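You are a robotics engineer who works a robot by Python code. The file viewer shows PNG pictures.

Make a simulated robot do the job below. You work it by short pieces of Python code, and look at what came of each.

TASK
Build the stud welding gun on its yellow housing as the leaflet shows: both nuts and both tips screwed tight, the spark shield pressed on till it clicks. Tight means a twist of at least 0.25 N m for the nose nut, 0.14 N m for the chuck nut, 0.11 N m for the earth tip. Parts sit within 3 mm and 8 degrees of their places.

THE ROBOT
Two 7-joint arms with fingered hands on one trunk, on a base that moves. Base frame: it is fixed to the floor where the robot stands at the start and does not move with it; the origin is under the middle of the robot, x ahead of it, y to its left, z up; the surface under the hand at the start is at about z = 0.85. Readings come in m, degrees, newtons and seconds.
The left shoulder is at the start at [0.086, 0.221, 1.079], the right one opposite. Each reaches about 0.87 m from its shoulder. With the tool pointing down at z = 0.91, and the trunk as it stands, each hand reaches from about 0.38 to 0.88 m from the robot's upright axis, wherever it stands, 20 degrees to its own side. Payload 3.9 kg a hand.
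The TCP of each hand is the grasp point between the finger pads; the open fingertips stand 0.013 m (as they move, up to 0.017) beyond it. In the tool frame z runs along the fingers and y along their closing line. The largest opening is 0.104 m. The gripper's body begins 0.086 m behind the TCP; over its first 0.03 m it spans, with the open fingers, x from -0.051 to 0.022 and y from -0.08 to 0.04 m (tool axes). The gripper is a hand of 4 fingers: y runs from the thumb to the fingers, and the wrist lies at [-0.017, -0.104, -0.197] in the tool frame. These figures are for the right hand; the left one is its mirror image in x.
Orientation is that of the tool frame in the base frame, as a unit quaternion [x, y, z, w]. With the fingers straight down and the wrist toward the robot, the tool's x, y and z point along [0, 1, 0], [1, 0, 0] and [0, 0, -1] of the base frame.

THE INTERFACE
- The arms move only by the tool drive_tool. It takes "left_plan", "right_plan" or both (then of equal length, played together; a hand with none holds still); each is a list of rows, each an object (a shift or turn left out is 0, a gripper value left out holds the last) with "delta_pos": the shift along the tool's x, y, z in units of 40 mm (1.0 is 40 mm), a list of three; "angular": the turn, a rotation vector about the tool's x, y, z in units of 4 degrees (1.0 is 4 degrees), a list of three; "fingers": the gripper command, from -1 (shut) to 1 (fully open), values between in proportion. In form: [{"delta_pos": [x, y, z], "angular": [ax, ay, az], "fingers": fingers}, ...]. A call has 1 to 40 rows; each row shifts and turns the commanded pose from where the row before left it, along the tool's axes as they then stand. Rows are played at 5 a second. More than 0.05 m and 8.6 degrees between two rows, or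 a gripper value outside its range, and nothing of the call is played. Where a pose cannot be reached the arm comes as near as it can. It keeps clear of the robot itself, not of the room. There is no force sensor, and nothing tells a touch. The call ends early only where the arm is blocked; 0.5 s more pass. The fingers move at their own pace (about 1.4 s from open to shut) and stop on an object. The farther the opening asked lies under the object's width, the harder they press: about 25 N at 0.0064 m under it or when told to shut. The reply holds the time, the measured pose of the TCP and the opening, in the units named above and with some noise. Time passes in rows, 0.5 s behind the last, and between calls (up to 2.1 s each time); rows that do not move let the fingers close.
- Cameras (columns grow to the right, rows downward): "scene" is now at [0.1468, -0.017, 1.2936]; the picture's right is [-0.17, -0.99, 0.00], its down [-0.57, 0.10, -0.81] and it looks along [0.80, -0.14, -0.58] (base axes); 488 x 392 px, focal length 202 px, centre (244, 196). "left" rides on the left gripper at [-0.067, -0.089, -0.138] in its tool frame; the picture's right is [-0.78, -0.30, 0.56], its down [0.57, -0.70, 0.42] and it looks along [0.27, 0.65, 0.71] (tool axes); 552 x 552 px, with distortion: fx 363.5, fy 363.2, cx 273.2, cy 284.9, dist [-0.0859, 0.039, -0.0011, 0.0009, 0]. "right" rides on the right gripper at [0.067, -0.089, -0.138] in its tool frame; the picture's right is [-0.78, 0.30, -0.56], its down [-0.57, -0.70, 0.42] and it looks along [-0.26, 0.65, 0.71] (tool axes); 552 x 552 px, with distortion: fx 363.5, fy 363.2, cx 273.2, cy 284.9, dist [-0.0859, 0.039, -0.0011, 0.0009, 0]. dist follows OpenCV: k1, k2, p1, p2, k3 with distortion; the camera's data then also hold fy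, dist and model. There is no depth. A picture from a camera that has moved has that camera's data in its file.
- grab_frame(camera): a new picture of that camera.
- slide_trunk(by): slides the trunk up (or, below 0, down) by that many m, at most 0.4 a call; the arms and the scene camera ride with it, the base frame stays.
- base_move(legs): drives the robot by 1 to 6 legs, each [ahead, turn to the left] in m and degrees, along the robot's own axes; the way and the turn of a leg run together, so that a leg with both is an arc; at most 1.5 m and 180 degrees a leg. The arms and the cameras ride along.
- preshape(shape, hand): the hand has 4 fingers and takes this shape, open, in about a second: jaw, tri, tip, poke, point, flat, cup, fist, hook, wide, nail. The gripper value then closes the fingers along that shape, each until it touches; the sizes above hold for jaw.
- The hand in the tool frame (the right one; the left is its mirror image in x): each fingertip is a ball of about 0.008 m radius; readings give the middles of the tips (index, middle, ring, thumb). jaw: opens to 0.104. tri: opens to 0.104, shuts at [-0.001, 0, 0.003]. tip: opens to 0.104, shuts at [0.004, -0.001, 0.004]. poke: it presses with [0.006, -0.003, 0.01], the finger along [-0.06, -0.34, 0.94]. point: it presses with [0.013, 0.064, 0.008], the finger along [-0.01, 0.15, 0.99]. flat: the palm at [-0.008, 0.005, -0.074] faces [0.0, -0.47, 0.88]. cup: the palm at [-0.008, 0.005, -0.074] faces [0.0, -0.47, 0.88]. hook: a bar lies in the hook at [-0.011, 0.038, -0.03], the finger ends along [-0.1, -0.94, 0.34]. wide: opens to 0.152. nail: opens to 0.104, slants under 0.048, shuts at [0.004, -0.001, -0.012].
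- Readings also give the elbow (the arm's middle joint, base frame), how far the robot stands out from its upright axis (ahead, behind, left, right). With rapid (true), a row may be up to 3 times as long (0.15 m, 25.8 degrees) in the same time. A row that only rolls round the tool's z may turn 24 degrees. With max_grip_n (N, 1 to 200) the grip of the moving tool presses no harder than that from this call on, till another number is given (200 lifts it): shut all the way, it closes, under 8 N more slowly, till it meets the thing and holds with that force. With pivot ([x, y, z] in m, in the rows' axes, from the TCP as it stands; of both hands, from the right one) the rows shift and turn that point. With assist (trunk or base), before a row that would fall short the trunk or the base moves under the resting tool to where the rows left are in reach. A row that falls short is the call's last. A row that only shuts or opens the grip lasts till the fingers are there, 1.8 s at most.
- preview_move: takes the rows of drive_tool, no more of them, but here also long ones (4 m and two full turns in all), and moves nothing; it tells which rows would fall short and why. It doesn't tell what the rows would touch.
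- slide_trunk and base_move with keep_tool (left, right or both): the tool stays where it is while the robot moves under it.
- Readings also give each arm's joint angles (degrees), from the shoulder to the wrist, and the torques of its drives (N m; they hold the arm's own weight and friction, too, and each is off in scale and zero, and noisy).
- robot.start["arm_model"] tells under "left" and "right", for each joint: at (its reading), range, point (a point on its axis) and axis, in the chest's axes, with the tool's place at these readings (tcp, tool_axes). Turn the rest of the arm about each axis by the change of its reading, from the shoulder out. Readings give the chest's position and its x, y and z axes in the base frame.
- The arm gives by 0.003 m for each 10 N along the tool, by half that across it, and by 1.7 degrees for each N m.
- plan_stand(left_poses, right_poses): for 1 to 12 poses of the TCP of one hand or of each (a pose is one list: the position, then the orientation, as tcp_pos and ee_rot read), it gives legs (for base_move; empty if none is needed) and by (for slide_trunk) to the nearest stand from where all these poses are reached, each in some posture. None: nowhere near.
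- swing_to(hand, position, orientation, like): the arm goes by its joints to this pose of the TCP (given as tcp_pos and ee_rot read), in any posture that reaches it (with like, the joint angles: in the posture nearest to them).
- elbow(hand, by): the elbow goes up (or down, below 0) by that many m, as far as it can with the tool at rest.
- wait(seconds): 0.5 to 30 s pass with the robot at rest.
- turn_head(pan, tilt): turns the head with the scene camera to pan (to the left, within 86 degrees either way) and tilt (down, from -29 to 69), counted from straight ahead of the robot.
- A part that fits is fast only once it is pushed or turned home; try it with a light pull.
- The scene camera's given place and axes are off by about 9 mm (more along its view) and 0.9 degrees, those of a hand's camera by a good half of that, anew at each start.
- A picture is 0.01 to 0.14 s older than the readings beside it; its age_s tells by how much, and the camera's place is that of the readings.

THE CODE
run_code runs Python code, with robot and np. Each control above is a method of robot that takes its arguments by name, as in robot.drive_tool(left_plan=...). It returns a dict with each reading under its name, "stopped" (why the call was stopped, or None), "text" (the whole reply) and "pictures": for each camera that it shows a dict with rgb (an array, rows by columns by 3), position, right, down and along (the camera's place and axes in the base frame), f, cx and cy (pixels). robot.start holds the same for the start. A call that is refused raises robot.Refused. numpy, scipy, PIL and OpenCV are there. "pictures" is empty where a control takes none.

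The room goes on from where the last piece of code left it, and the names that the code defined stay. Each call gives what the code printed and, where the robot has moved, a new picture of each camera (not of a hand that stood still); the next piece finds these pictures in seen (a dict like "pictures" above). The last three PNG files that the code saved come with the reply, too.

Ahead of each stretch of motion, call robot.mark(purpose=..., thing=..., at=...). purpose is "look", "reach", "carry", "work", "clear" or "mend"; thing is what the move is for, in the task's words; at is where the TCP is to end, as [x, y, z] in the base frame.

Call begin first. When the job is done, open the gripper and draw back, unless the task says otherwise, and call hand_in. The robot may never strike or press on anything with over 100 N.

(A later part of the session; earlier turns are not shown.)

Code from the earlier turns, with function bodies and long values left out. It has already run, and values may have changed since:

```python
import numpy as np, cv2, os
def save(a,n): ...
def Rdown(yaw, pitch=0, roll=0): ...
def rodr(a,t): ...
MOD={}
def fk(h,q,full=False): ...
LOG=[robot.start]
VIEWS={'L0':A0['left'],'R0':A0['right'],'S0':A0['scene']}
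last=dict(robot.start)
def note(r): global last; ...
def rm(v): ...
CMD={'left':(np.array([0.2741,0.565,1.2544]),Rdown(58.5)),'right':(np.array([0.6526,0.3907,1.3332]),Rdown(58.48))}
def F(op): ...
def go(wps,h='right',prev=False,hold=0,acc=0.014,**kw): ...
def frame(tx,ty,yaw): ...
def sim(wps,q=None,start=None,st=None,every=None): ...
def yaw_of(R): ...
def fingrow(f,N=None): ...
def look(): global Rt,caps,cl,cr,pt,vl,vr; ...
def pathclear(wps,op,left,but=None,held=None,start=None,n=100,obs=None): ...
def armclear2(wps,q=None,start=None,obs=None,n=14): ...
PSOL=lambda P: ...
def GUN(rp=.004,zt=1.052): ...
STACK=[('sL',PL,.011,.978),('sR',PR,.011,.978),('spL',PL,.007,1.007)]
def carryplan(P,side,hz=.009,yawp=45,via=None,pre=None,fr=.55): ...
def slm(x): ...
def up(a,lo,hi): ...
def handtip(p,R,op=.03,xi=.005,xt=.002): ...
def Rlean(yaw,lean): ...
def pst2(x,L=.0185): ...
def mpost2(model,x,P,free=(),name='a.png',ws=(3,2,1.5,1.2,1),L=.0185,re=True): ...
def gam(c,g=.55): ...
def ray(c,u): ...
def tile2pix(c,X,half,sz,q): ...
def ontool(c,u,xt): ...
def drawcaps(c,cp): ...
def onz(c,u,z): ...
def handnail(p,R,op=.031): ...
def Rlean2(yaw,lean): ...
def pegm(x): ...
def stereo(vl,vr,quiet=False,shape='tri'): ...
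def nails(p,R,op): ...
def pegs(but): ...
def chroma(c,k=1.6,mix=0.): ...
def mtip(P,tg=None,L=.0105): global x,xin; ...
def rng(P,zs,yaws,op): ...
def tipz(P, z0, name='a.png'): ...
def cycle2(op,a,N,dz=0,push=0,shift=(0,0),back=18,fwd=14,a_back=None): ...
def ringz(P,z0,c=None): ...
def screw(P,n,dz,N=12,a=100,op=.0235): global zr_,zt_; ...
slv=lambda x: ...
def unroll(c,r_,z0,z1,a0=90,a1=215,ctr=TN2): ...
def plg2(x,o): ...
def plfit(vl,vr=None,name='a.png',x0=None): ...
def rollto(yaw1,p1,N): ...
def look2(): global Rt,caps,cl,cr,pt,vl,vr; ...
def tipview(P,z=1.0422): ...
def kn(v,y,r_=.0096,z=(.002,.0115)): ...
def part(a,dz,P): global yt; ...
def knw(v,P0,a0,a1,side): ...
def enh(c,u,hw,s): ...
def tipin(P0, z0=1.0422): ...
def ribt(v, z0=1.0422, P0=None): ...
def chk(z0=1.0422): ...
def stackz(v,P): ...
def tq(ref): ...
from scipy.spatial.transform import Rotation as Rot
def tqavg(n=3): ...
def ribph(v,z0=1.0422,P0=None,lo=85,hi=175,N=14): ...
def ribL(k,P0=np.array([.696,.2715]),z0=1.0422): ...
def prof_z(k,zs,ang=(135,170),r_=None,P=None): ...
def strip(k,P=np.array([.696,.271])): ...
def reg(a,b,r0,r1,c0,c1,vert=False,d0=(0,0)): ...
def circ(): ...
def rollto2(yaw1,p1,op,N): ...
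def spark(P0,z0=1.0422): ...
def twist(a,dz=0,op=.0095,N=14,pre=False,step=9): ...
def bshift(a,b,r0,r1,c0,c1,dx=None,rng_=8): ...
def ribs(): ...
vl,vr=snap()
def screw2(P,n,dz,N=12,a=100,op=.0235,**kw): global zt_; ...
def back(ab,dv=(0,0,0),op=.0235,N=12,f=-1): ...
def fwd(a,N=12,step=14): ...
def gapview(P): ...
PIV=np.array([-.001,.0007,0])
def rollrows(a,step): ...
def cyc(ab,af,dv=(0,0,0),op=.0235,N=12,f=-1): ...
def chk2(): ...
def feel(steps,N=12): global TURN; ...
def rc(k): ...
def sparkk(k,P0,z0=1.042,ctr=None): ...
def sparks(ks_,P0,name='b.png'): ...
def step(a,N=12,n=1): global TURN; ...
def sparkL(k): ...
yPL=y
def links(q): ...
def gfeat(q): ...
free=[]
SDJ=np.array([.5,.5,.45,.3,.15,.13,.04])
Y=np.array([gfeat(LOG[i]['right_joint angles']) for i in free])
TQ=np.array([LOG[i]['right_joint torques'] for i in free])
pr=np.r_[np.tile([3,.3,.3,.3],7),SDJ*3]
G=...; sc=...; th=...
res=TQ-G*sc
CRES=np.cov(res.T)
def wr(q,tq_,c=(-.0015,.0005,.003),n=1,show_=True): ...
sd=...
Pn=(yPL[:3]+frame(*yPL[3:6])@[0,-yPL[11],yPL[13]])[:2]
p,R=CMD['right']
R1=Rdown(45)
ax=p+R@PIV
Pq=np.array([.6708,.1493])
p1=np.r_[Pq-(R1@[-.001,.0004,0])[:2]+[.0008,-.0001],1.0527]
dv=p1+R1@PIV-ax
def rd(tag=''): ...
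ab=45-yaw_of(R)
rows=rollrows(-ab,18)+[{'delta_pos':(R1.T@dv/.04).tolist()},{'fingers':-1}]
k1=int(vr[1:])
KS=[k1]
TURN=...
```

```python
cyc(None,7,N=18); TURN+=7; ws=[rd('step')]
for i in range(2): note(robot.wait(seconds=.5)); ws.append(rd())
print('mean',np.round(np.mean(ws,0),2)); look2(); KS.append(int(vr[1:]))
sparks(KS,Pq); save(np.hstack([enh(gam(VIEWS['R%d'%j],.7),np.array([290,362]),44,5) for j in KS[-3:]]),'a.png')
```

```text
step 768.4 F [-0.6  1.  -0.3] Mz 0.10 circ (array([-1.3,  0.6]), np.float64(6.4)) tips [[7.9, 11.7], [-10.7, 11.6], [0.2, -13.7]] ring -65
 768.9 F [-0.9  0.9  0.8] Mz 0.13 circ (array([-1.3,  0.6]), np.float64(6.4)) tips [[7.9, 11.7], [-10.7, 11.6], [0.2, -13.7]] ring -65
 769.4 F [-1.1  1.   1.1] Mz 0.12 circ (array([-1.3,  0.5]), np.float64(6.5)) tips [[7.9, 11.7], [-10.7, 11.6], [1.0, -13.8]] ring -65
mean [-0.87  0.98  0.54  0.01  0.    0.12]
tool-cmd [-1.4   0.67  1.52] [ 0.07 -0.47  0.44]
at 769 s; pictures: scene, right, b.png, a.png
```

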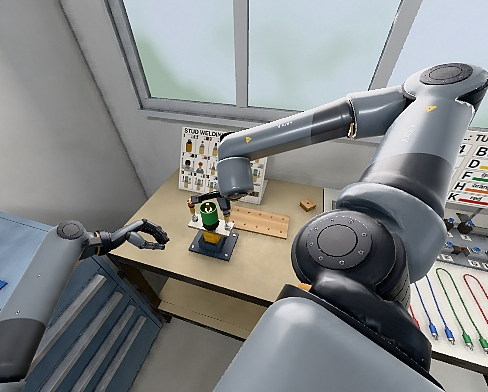

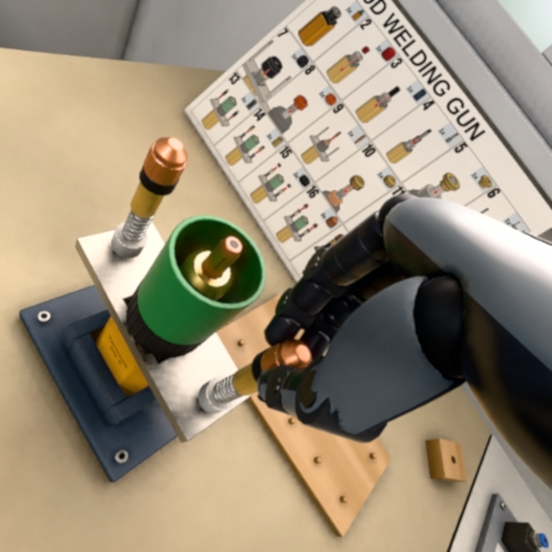

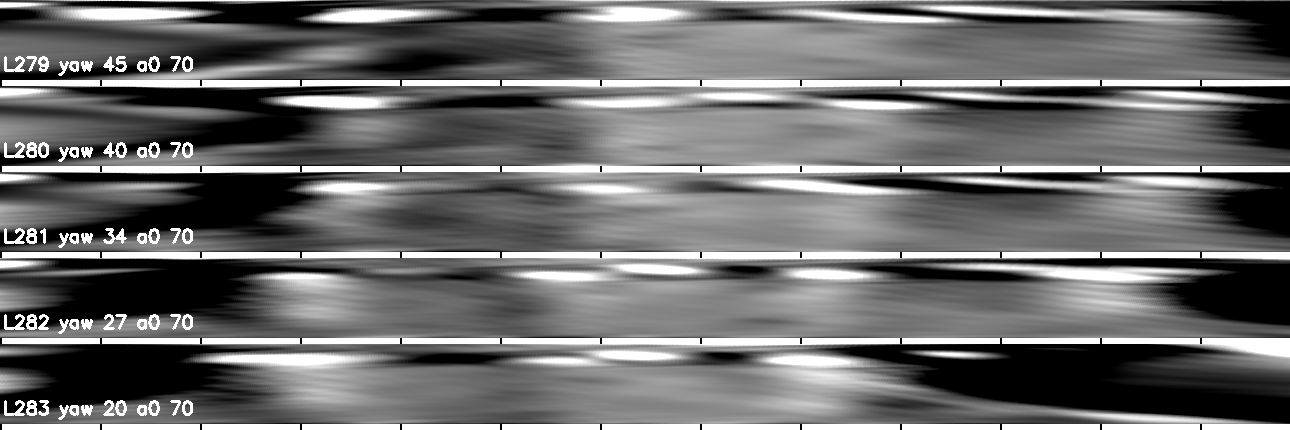

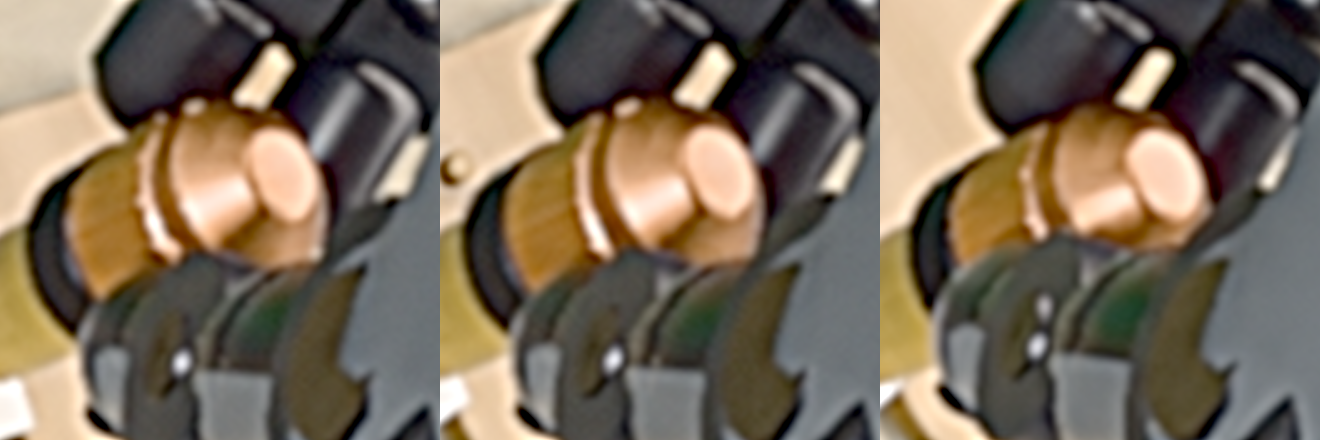

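```python
fingrow(-1,N=20); rd('N20')
for i in range(2):
    cyc(None,6,N=20); TURN+=6; w=rd('step'); look(); KS.append(int(vr[1:])); c,rr=circ()
    if w[5]>.22 or rr<5.8 or abs(c[0]+1.3)>2.2 or last['right_fingertips'][3][0]<-.002: break
ws=[w]
for i in range(2): note(robot.wait(seconds=.5)); ws.append(rd())
print('mean',np.round(np.mean(ws,0),2))
sparks(KS[-5:],Pq); save(np.hstack([enh(gam(VIEWS['R%d'%j],.7),np.array([290,362]),44,5) for j in KS[-3:]]),'a.png')
```

```text
N20 769.8 F [-0.9  0.7 -0.1] Mz 0.11 circ (array([-1.3,  0.5]), np.float64(6.5)) tips [[7.9, 11.7], [-10.7, 11.6], [0.2, -13.9]] ring -65
step 770.6 F [-0.9  0.1 -0.7] Mz 0.09 circ (array([-2.7,  1. ]), np.float64(7.1)) tips [[8.2, 11.4], [-11.5, 13.2], [-1.2, -14.0]] ring -65
tool-cmd [-1.58  1.29  1.13] [-0.06 -0.59  0.69]
step 771.4 F [-1.9  0.7 -1.7] Mz 0.20 circ (array([-2.7,  1.3]), np.float64(6.8)) tips [[8.2, 11.4], [-11.5, 13.2], [-1.7, -13.5]] ring -65
tool-cmd [-1.2   1.31  1.04] [-0.15 -0.23  0.55]
 771.9 F [-2.5  1.4 -0. ] Mz 0.13 circ (array([-2.7,  1.3]), np.float64(6.8)) tips [[8.2, 11.4], [-11.5, 13.2], [-1.7, -13.5]] ring -65
 772.4 F [-2.2  1.4  0.4] Mz 0.11 circ (array([-2.7,  1.3]), np.float64(6.8)) tips [[8.2, 11.4], [-11.5, 13.2], [-1.7, -13.5]] ring -65
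mean [-2.2   1.18 -0.43  0.   -0.    0.14]
at 772 s; pictures: scene, right, b.png, a.png
```

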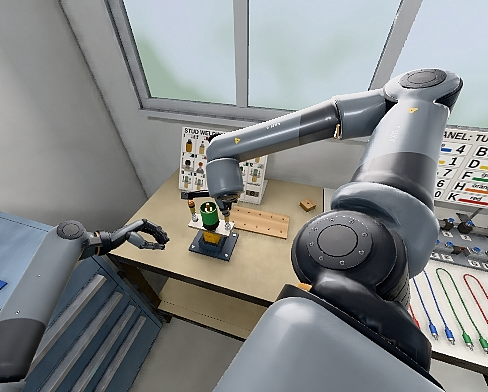

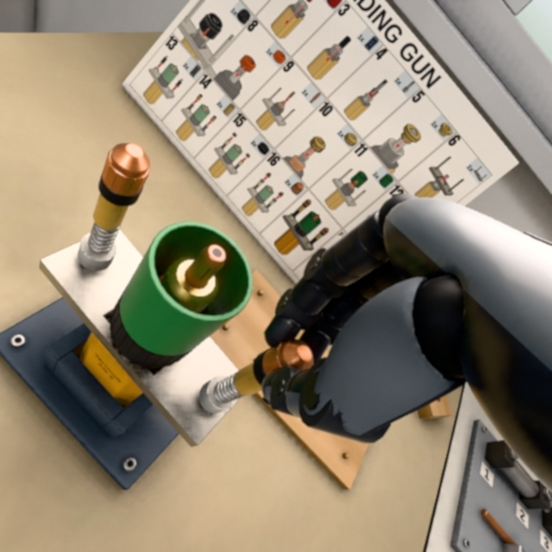

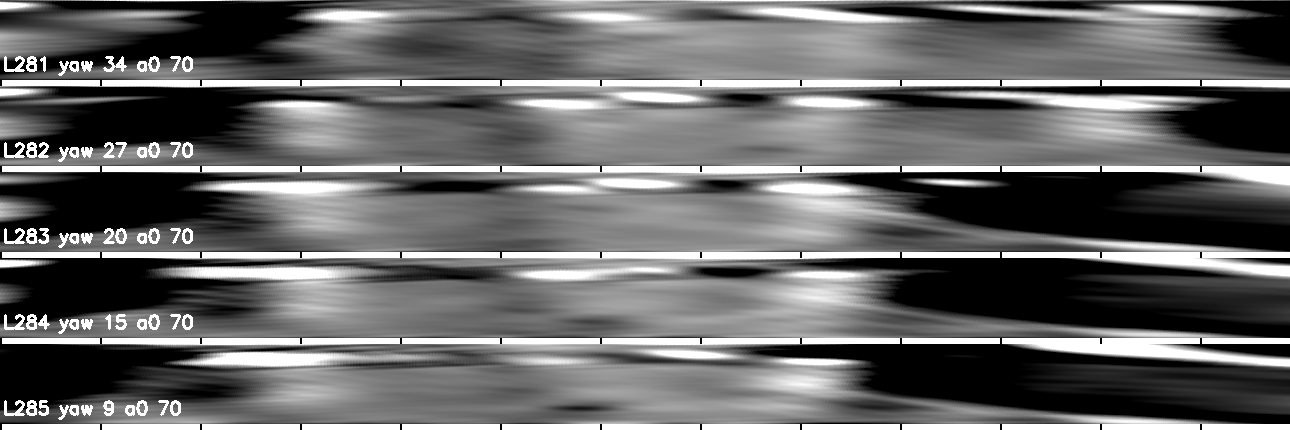

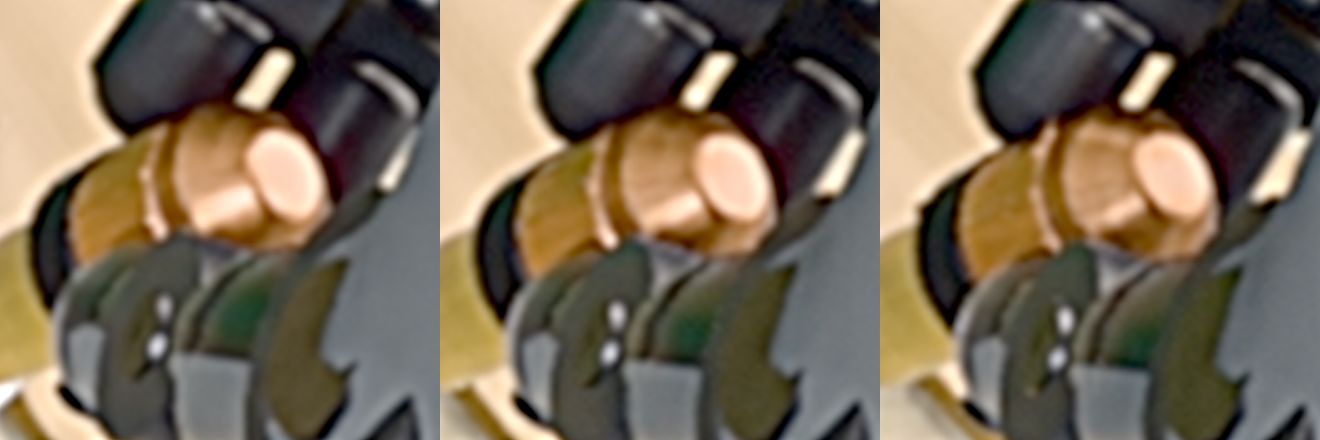

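```python
p,R=CMD['right']; rows=[{'angular':[0,0,2.5/4],'delta_pos':[-.0005/.04,0,0]}]*2
r=note(robot.drive_tool(right_plan=rows,max_grip_n=20))
for _ in range(2): p=p+R@[-.0005,0,0]; R=R@rm([0,0,np.radians(2.5)])
CMD['right']=(p,R); ws=[rd('step')]
for i in range(2): note(robot.wait(seconds=.5)); ws.append(rd())
print('mean',np.round(np.mean(ws,0),2)); look2(); KS.append(int(vr[1:]))
sparks(KS[-4:],Pq); save(np.hstack([enh(gam(VIEWS['R%d'%j],.7),np.array([290,362]),44,5) for j in KS[-3:]]),'a.png')
y=plfit(vl,vr,name=None,x0=yPL)
```

```text
step 773.3 F [-3.1  1.6 -1.7] Mz 0.19 circ (array([-2.3,  1. ]), np.float64(7.3)) tips [[8.7, 11.6], [-11.5, 13.2], [-1.4, -14.3]] ring -65
 773.8 F [-2.4  1.3 -2.5] Mz 0.22 circ (array([-2.3,  1. ]), np.float64(7.3)) tips [[8.7, 11.6], [-11.5, 13.2], [-1.4, -14.3]] ring -65
 774.3 F [-2.8  1.  -3.2] Mz 0.22 circ (array([-2.3,  1. ]), np.float64(7.3)) tips [[8.7, 11.6], [-11.5, 13.2], [-1.4, -14.3]] ring -65
mean [-2.79  1.28 -2.46 -0.   -0.    0.21]
tool-cmd [-1.26  1.5   1.25] [-0.17 -0.34  0.54]
L286 centre [683.69 209.51 962.88] tilt/yaw [  0.26  -0.36 -11.82] posts [ 696.82  269.8  1052.38] [ 671.36  148.09 1051.72]
at 774 s; pictures: scene, right, b.png, a.png
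```

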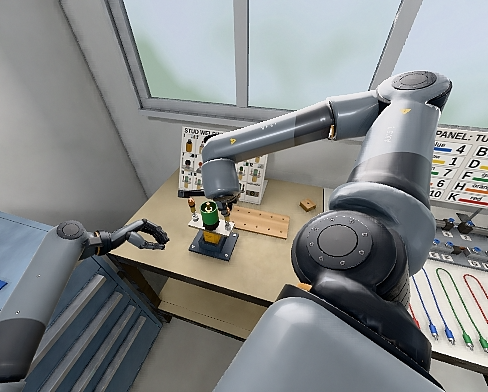

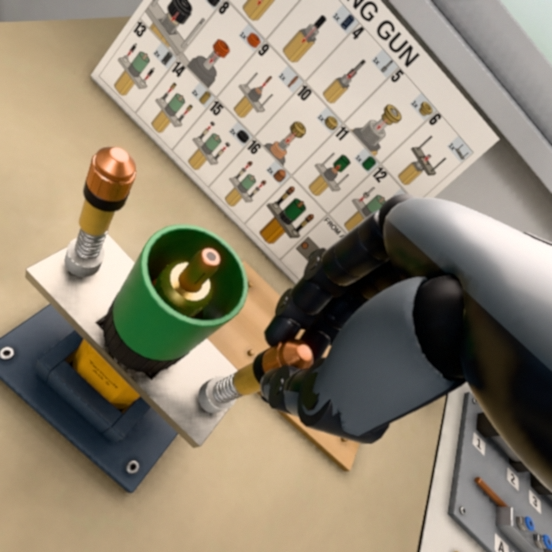

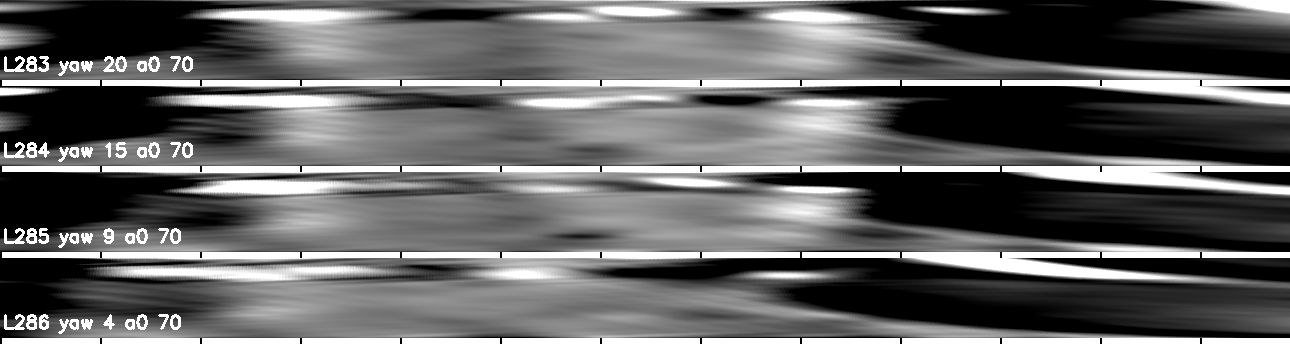

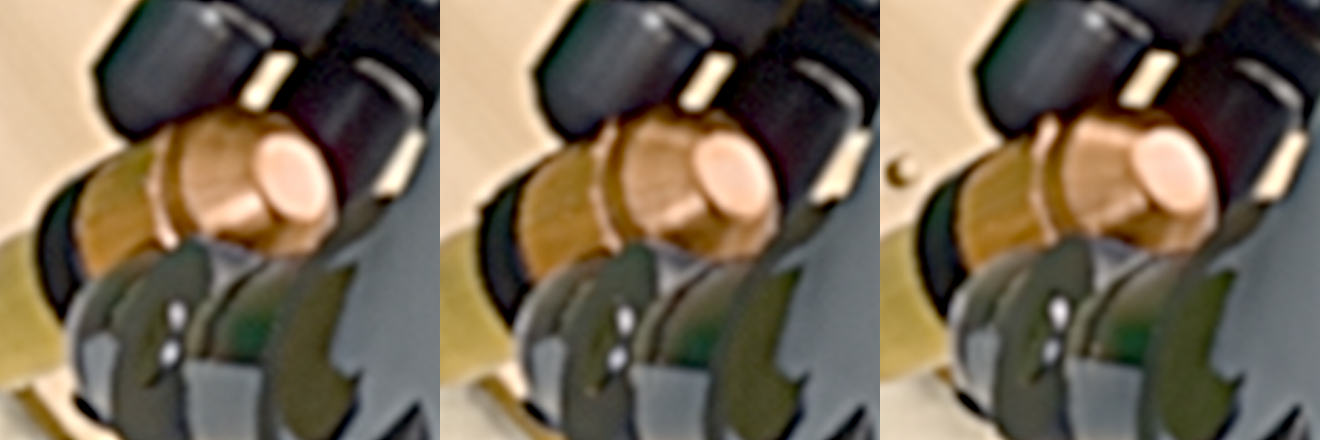

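```python
robot.mark(purpose='clear',thing='earth tip',at=[float(CMD['right'][0][0]),float(CMD['right'][0][1]),1.09])
fingrow(F(.0255),N=12); rd('open'); look2(); KS.append(int(vr[1:])); sparks(KS[-3:],Pq)
yPL=plfit(vl,vr,name='a.png',x0=yPL); q=tipin(Pq,1.042)
```

```text
open 775.8 F [0.3 0.1 0.2] Mz 0.00 circ (array([-3.5,  0.9]), np.float64(14.3)) tips [[8.9, 19.5], [-11.7, 21.7], [0.1, -21.1]] ring -54
tool-cmd [-0.96 -0.1   1.22] [-0.2  -0.45  0.24]
L287 centre [682.87 209.88 962.43] tilt/yaw [  0.17  -0.1  -11.66] posts [ 695.7   270.61 1051.67] [ 670.57  148.84 1051.53]
tip R [670.05 150.28] both [669.9 150.3] zL 1042.06 in tool R [ 1.12 -0.12 11.87] both [ 1.14 -0.27 11.91]
at 776 s; pictures: scene, right, b.png, a.png
```

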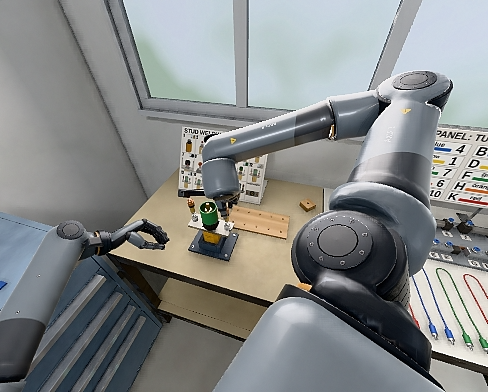

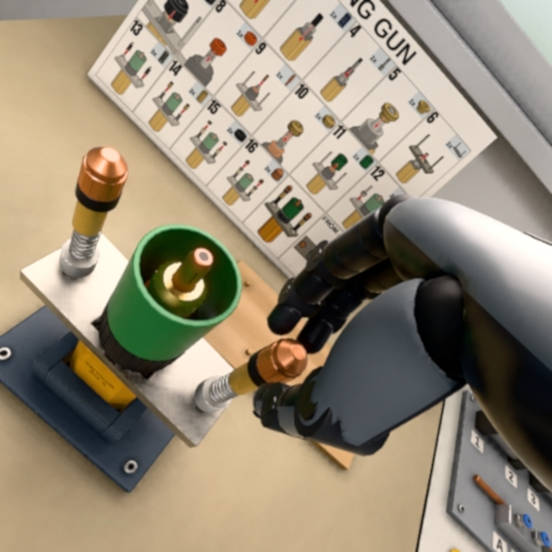

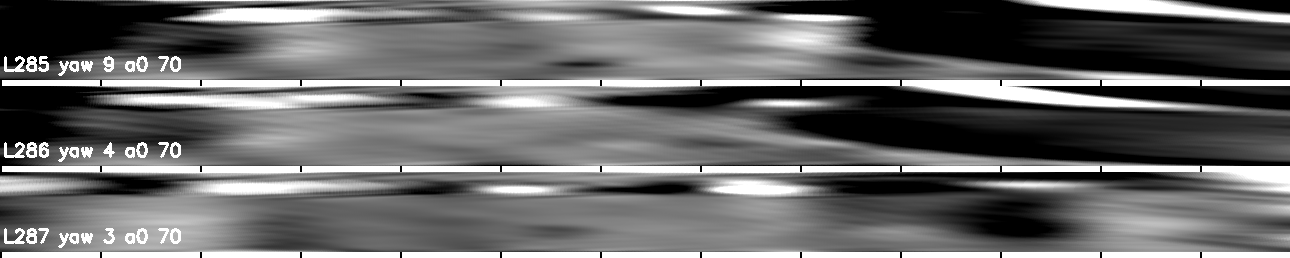

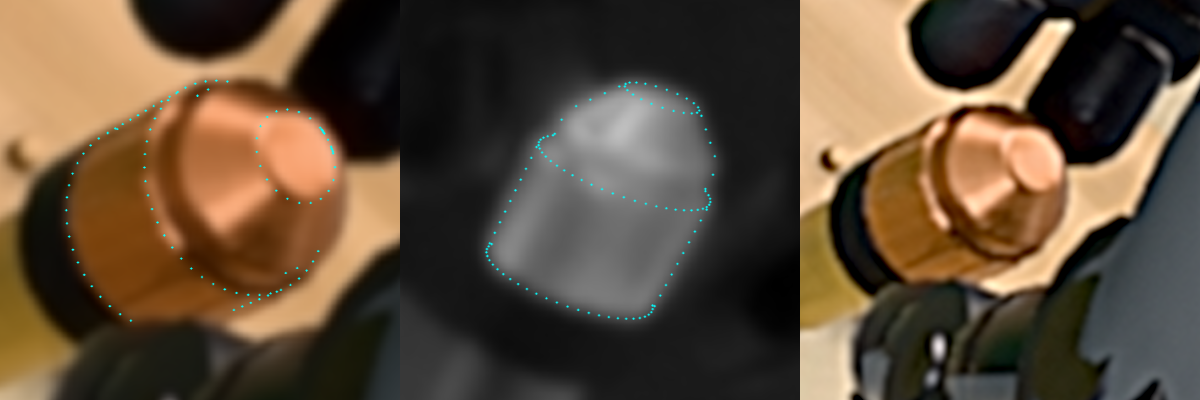

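```python
Rp_=frame(*yPL[3:6]); PL=np.r_[.6954,.2712,1.0519]; PR=np.r_[.6702,.1496,1.0516]
STACK[:]=[(n,PL if n[-1]=='L' else PR,r_,z_) for n,_,r_,z_ in STACK if n not in('tL','tR')]+[('tL',PL,.0097,1.0642),('tR',PR,.0097,1.0642)]
p0,R0=CMD['right']; R1=Rdown(-12); p1=np.r_[PL[:2]-(R1@[-.001,.0004,0])[:2]+[.001,-.0002],1.0540]
w=[dict(p=p0+[0,0,.028],R=R0,v=.025,r=.006),dict(p=np.r_[p0[:2]+[.004,.012],1.094],R=R0,v=.04,r=.015),dict(p=np.r_[p1[:2]+[0,-.006],1.094],R=R1,r=.015),dict(p=p1+[0,0,.026],R=R1,v=.025,r=.005),dict(p=p1,R=R1,v=.018)]
sim(w); print(pathclear(w,.0255,[],obs=GUN()),pathclear(w[1:-1],.0255,[],obs=GUN(),start=(w[0]['p'],R0)),armclear2(w,obs=GUN()))
robot.mark(purpose='reach',thing='earth tip',at=p1.tolist())
r=go(w); look2(); rd('open'); q=tipin(PL[:2],1.0422)
```

```text
end q [  73   79  -75  102 -119   94  -69] least margin 13 j4 at 13/60 max err 0.0000 min|q6| 77
{'shield': 15, 'chuck': 22, 'PL': 7, 'PR': 7, 'spL': 37, 'spR': 36, 'slR': 12, 'slL': 13, 'rR': 4, 'rL': 5, 'tL': 1, 'tR': 1, 'leaf': 288} {'shield': 29, 'chuck': 22, 'PL': 21, 'PR': 21, 'slR': 37, 'slL': 37, 'rR': 29, 'rL': 28, 'tL': 8, 'tR': 8, 'leaf': 301} 153
right t 777.8 tcp [0.6938 0.2746 1.0572] off mm [-2.4  2.5  3.2] rot [ 0.07 -0.09  0.55] open 0.0263 q [76.1, 78.7, -79.2, 102.8, -118.3, 92.3, -67.9] trunk 1.2964
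   tips [[8.9, 19.5, 3.8], [-11.7, 21.7, 3.9], [-29.4, -6.9, -54.3], [0.1, -21.1, 3.1]] tq [14.34, 6.26, 8.56, -0.88, 0.01, 0.13, 0.11]
tool-cmd [-1.84  0.73  1.82] [-0.04 -0.17  0.39]
open 777.8 F [0.3 0.1 0.3] Mz -0.02 circ (array([-3.5,  0.9]), np.float64(14.3)) tips [[8.9, 19.5], [-11.7, 21.7], [0.1, -21.1]] ring -54
tip R [695.54 271.4 ] both [695.53 271.45] zL 1042.25 in tool R [-1.13  1.38 13.6 ] both [-1.08  1.35 13.63]
at 778 s; pictures: scene, right, a.png
```

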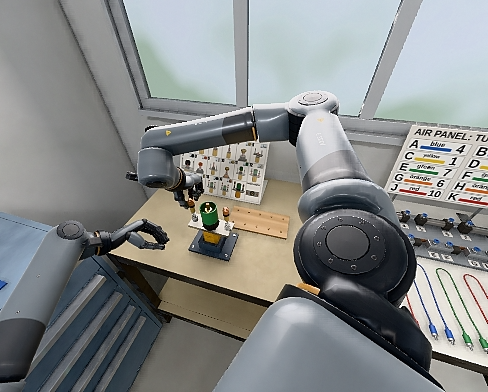

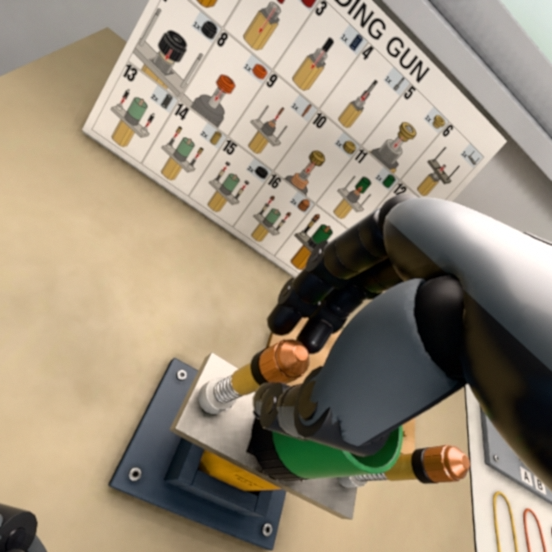

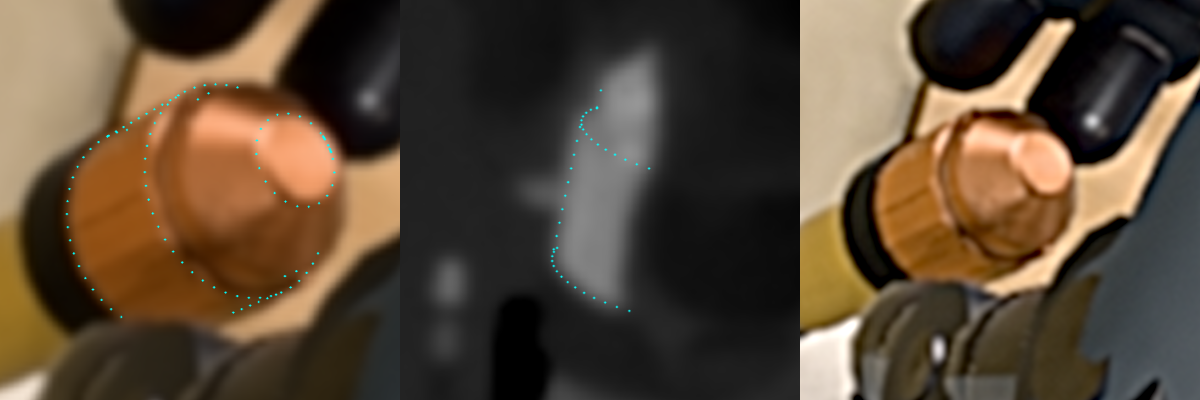

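```python
p,R=CMD['right']; d_=np.array([-.0002,.0005,.0011]); kO=int(vr[1:])
robot.mark(purpose='work',thing='earth tip',at=(p+R@d_).tolist())
r=note(robot.drive_tool(right_plan=[{'delta_pos':(d_/.04).tolist()},{'fingers':-1}],max_grip_n=12)); CMD['right']=(p+R@d_,R); rd('closed')
for i in range(2): note(robot.wait(seconds=.6)); rd()
look2(); KS=[int(vr[1:])]; q=tipin(PL[:2],1.0422); save(np.hstack([rc(k) for k in [kO]+KS]),'b.png')
```

```text
closed 779.1 F [-0.5 -0.2 -0.2] Mz 0.00 circ (array([-1.1,  0.3]), np.float64(6.6)) tips [[7.7, 11.9], [-10.9, 11.1], [0.0, -14.3]] ring -56
 779.7 F [-0.5 -1.   0.1] Mz 0.01 circ (array([-1.3,  0.3]), np.float64(6.0)) tips [[7.8, 11.0], [-11.1, 10.4], [0.3, -13.6]] ring -61
 780.3 F [-0.6 -1.   0.2] Mz 0.02 circ (array([-1.3,  0.3]), np.float64(6.0)) tips [[7.8, 11.0], [-11.1, 10.4], [0.3, -13.6]] ring -64
tool-cmd [-1.49  0.38  1.5 ] [-0.   -0.25  0.5 ]
tip R [695.49 271.42] both [695.41 271.64] zL 1041.94 in tool R [-0.66  0.4  12.19] both [-0.46  0.28 12.2 ]
at 780 s; pictures: scene, right, a.png, b.png
```

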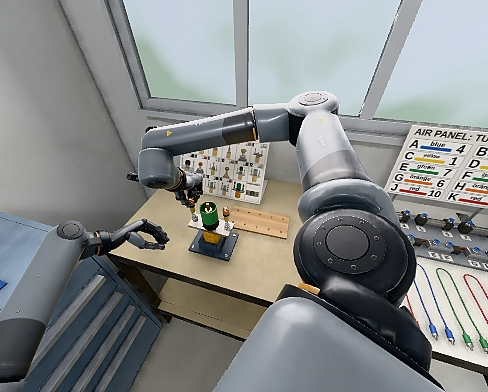

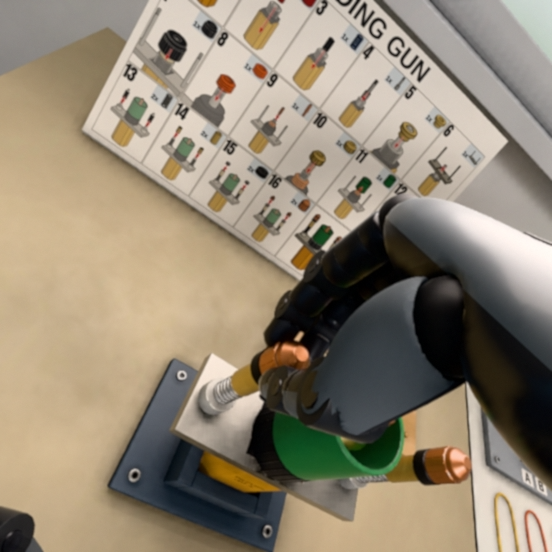

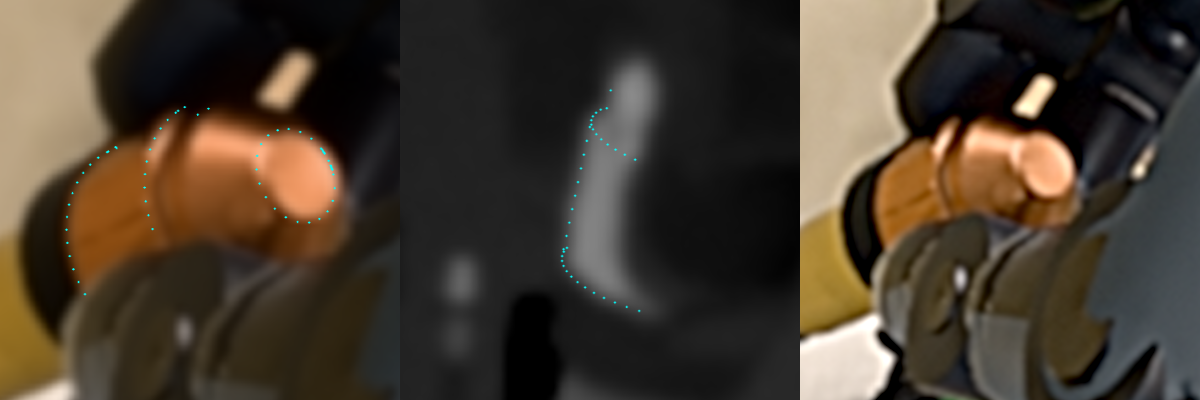

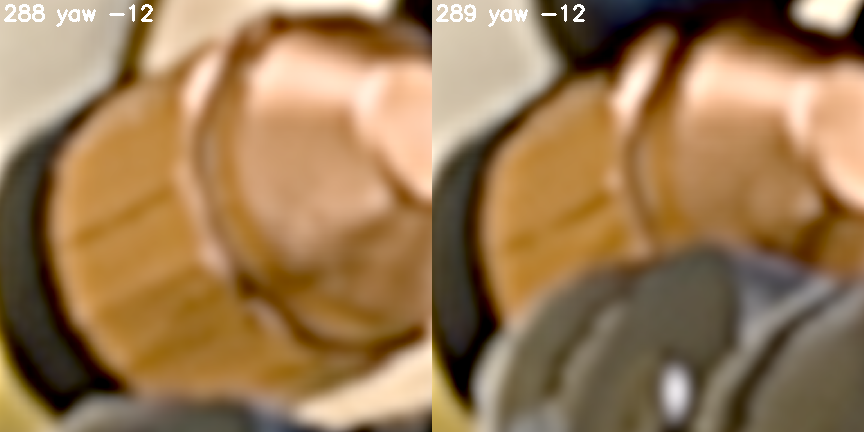

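```python
for i in range(3):
    cyc(None,6,N=12); w=rd('step'); look(); KS.append(int(vr[1:])); c,rr=circ()
    if w[5]>.2 or rr<4.8 or abs(c[0]+1.3)>2.2: break
save(np.hstack([rc(k) for k in KS[-4:]]),'b.png')
```

```text
step 781.2 F [-0.1 -0.1  1.2] Mz 0.02 circ (array([-2.2,  0.6]), np.float64(5.2)) tips [[7.8, 9.2], [-11.1, 10.4], [0.5, -12.4]] ring -64
tool-cmd [-1.38  0.92  1.64] [-0.15 -0.34  0.55]
step 781.9 F [-2.8 -1.   1.8] Mz 0.10 circ (array([-3.3,  1. ]), np.float64(5.8)) tips [[7.8, 9.2], [-11.4, 12.1], [-1.9, -12.7]] ring -64
tool-cmd [-1.39  1.28  1.72] [-0.23 -0.13  0.52]
step 782.7 F [-3.4 -1.1  0.9] Mz 0.16 circ (array([-3.3,  1. ]), np.float64(5.8)) tips [[7.8, 9.2], [-11.4, 12.1], [-1.9, -12.7]] ring -64
tool-cmd [-1.24  1.38  1.64] [-0.28 -0.48  0.6 ]
at 783 s; pictures: scene, right, b.png
```

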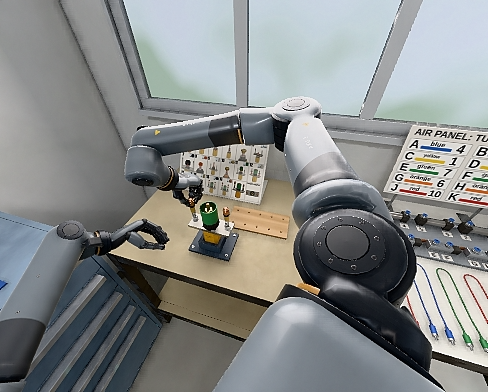

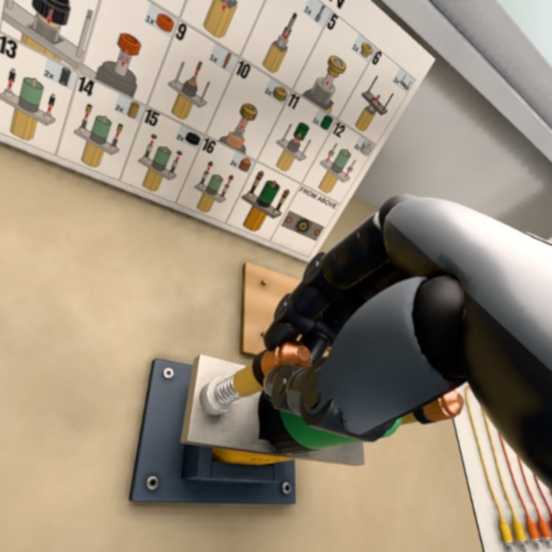

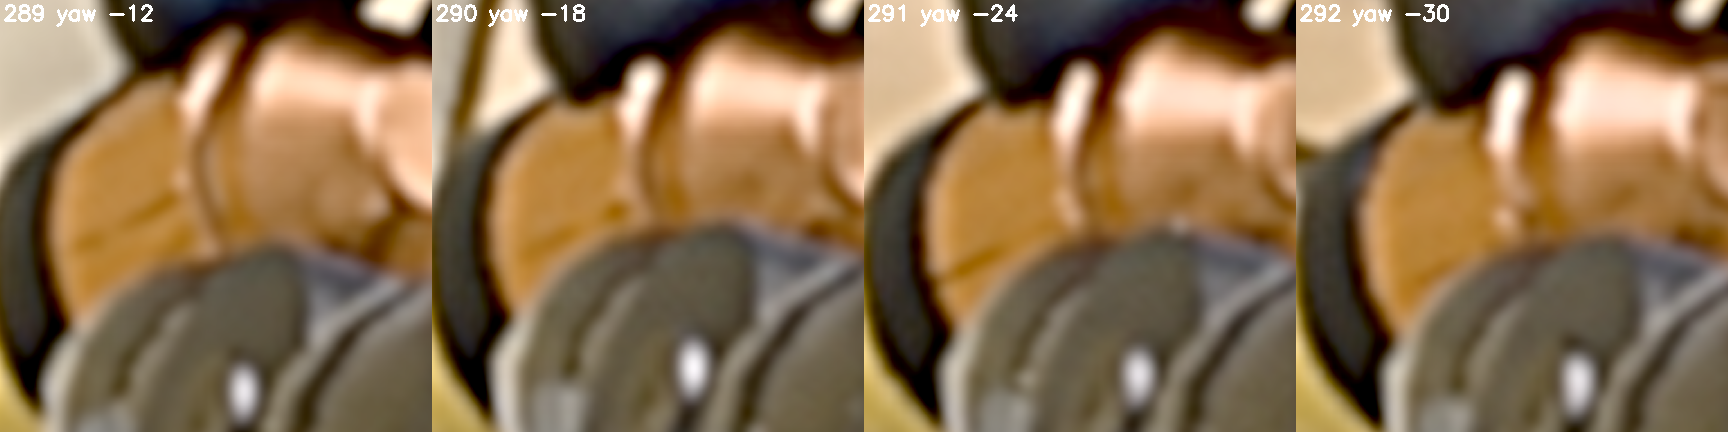

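```python
def push5(N,dx=-.001,a=5):
    p,R=CMD['right']; rows=[{'angular':[0,0,a/2/4],'delta_pos':[dx/2/.04,0,0]}]*2
    r=note(robot.drive_tool(right_plan=rows,max_grip_n=N))
    for _ in range(2): p=p+R@[dx/2,0,0]; R=R@rm([0,0,np.radians(a/2)])
    CMD['right']=(p,R); ws=[rd('step')]
    for i in range(2): note(robot.wait(seconds=.5)); ws.append(rd())
    print('mean',np.round(np.mean(ws,0),2)); look2(); KS.append(int(vr[1:]))
    save(np.hstack([rc(k) for k in KS[-4:]]),'b.png')
note(robot.wait(seconds=.5)); rd('before')
push5(12,-.0012)
```

```text
before 783.2 F [-3.1 -0.8  1. ] Mz 0.10 circ (array([-3.3,  1. ]), np.float64(5.8)) tips [[7.8, 9.2], [-11.4, 12.1], [-1.9, -12.7]] ring -64
step 783.9 F [-4.  -0.   1.5] Mz 0.12 circ (array([-4.4,  1.1]), np.float64(5.1)) tips [[6.8, 7.9], [-11.4, 12.1], [-1.0, -11.5]] ring -64
 784.4 F [-4.  -0.   1.3] Mz 0.08 circ (array([-4.4,  1.1]), np.float64(5.1)) tips [[6.8, 7.9], [-11.4, 12.1], [-1.0, -11.5]] ring -64
 784.9 F [-3.6  0.1  1.3] Mz 0.10 circ (array([-4.4,  1.1]), np.float64(5.1)) tips [[6.8, 7.9], [-11.4, 12.1], [-1.0, -11.5]] ring -64
mean [-3.87  0.    1.39  0.   -0.    0.1 ]
tool-cmd [-0.64  1.92  1.87] [-0.3  -0.36  0.43]
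at 785 s; pictures: scene, right, b.png
```

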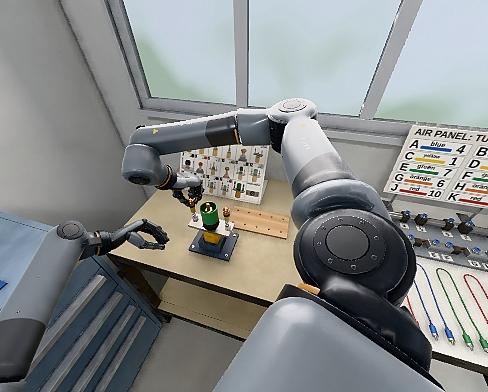

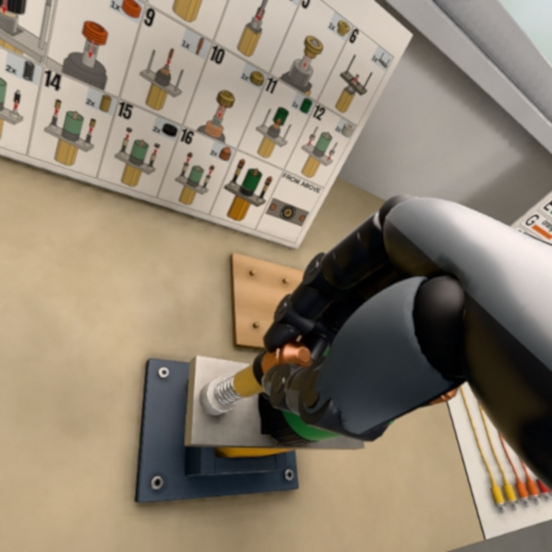

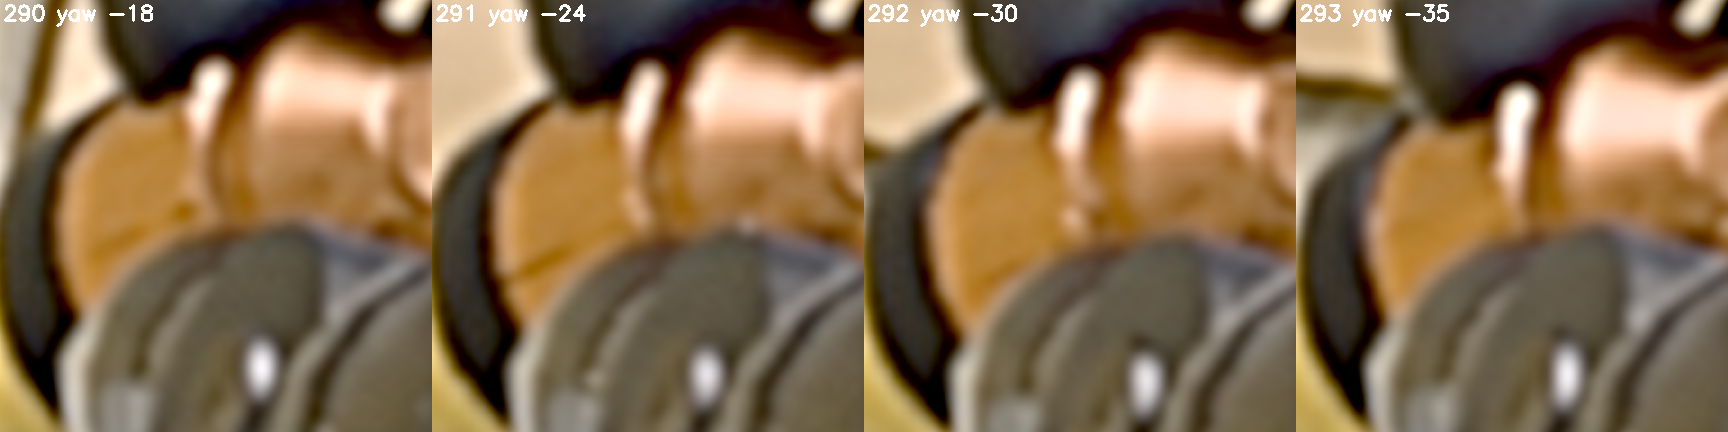

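```python
p,R=CMD['right']; R1=Rdown(-6); ab=-6-yaw_of(R)
# tip wanted at tool (0.2, 0.3) mm; unloaded offset of the arm here about (-1.5, +0.4) mm
p1=np.r_[np.array([.6951,.2715])-(R1@[.0002,.0003,0])[:2]+[.0015,-.0004],p[2]]; print(p1-p)
dv=p1+R1@PIV-(p+R@PIV)
rows=[{'fingers':F(.024)}]+rollrows(-ab,18)+[{'delta_pos':(R1.T@dv/.04).tolist()}]
r=note(robot.drive_tool(right_plan=rows,max_grip_n=12,pivot=PIV.tolist())); CMD['right']=(p1,R1); rd('open')
look2(); kO=int(vr[1:]); q=tipin(PL[:2],1.0422); y=plfit(vl,vr,name=None,x0=yPL)
ims=[]
for k in (288,kO):
    u,a0,y=ribph('R%d'%k); un=u/(cv2.GaussianBlur(u,(0,0),sigmaX=70,sigmaY=1)+3)
    im=np.ascontiguousarray(np.clip(128+(un-.97)*1100,0,255).astype(np.uint8)); cv2.putText(im,'%d a0 %.1f'%(k,a0%360),(3,20),0,.6,255,2); ims.append(im[:, :1000])
    bar=np.full((6,1000),255,np.uint8); bar[:,::100]=0; bar[:,1::100]=0; ims.append(bar)
save(np.dstack([np.vstack(ims)]*3),'b.png')
```

```text
[-0.0001316   0.00010404  0.        ]
open 787.0 F [0.5 0.3 1. ] Mz 0.03 circ (array([-0.7,  1. ]), np.float64(13.7)) tips [[9.0, 20.4], [-11.2, 20.0], [0.5, -20.7]] ring -54
tool-cmd [-2.19  1.05  1.34] [-0.14 -0.37  0.47]
tip R [695.25 271.6 ] both [695.36 271.22] zL 1042.02 in tool R [-0.25  1.11 12.02] both [-0.61  1.26 12.05]
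L294 centre [682.63 210.15 962.76] tilt/yaw [  0.16  -0.36 -11.49] posts [ 695.25  270.51 1052.28] [ 670.48  148.66 1051.58]
at 787 s; pictures: scene, right, a.png, b.png
```

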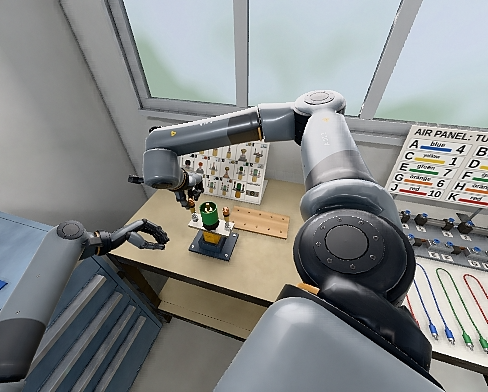

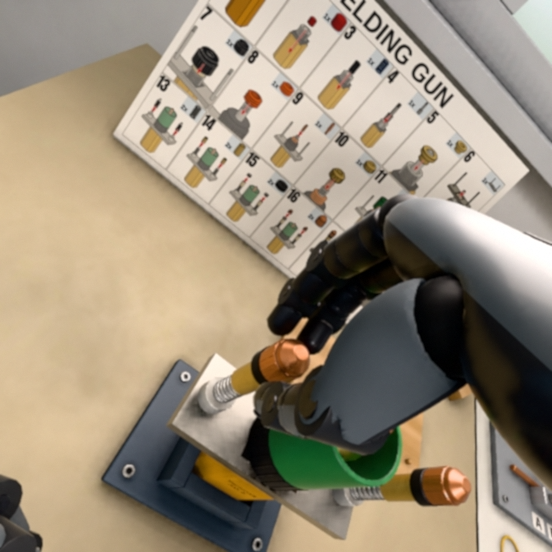

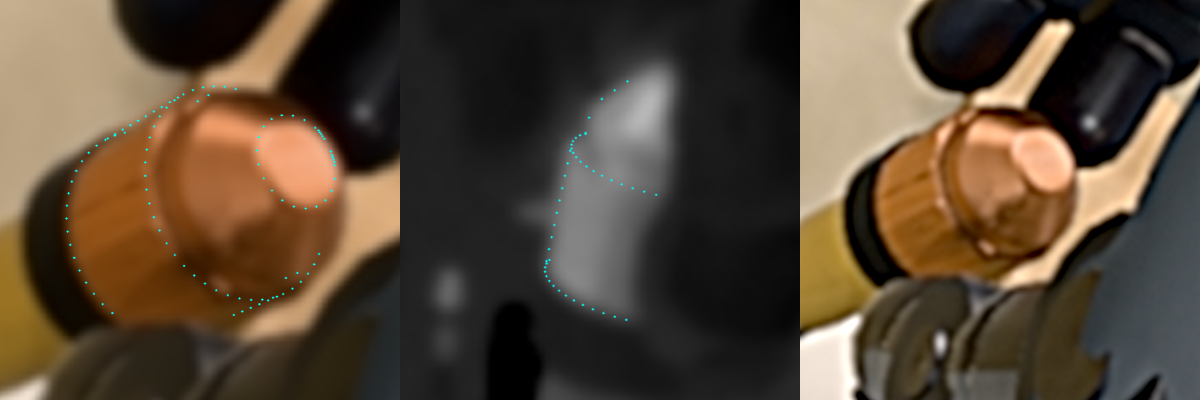

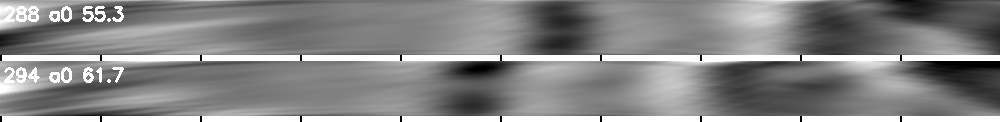

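```python
p,R=CMD['right']; d_=np.array([-.0004,.0005,0])
r=note(robot.drive_tool(right_plan=[{'delta_pos':(d_/.04).tolist()},{'fingers':-1}],max_grip_n=17)); CMD['right']=(p+R@d_,R); rd('closed')
def stepx(N,a=5,dx=0):
    p,R=CMD['right']; rows=[{'angular':[0,0,a/2/4],'delta_pos':[dx/2/.04,0,0]}]*2
    r=note(robot.drive_tool(right_plan=rows,max_grip_n=N))
    for _ in range(2): p=p+R@[dx/2,0,0]; R=R@rm([0,0,np.radians(a/2)])
    CMD['right']=(p,R); w=rd('step'); look(); KS.append(int(vr[1:])); return w
look(); KS=[int(vr[1:])]
for i in range(4):
    c,rr=circ()
    if rr<3.8 or c[0]<-3.2 or c[0]>2.5: break
    w=stepx(17,5,-.0003)
    if w[5]>.22: break
save(np.hstack([rc(k) for k in KS[-4:]]),'b.png')
```

```text
closed 788.3 F [ 0.   1.  -0.3] Mz 0.02 circ (array([0.5, 0. ]), np.float64(7.1)) tips [[7.9, 13.2], [-11.4, 9.4], [-0.6, -15.1]] ring -54
tool-cmd [-1.94  0.35  0.99] [-0.12 -0.29  0.33]
step 789.5 F [0.5 0.6 0.5] Mz 0.01 circ (array([-0.1,  0.5]), np.float64(6.4)) tips [[8.7, 11.9], [-11.4, 9.4], [-1.0, -13.8]] ring -64
tool-cmd [-1.79  1.02  1.53] [-0.08 -0.49  0.34]
step 790.4 F [-1.1  0.8  0.5] Mz -0.01 circ (array([-0.1,  0.3]), np.float64(6.5)) tips [[8.7, 11.9], [-11.4, 9.4], [-1.2, -14.2]] ring -65
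tool-cmd [-1.83  1.53  1.72] [-0.27 -0.37  0.39]
step 791.0 F [-0.8  0.7 -0. ] Mz 0.11 circ (array([-0.1,  0.9]), np.float64(6.1)) tips [[8.7, 11.9], [-11.4, 9.4], [-2.2, -13.1]] ring -65
tool-cmd [-1.14  1.64  1.69] [-0.39 -0.5   0.88]
step 791.6 F [ 1.4 -0.   0.3] Mz 0.16 circ (array([1.1, 0.9]), np.float64(5.4)) tips [[8.7, 11.9], [-11.4, 5.8], [-0.1, -12.4]] ring -65
tool-cmd [-1.9   0.21  1.1 ] [-0.04 -0.2   0.57]
at 792 s; pictures: scene, right, b.png
```

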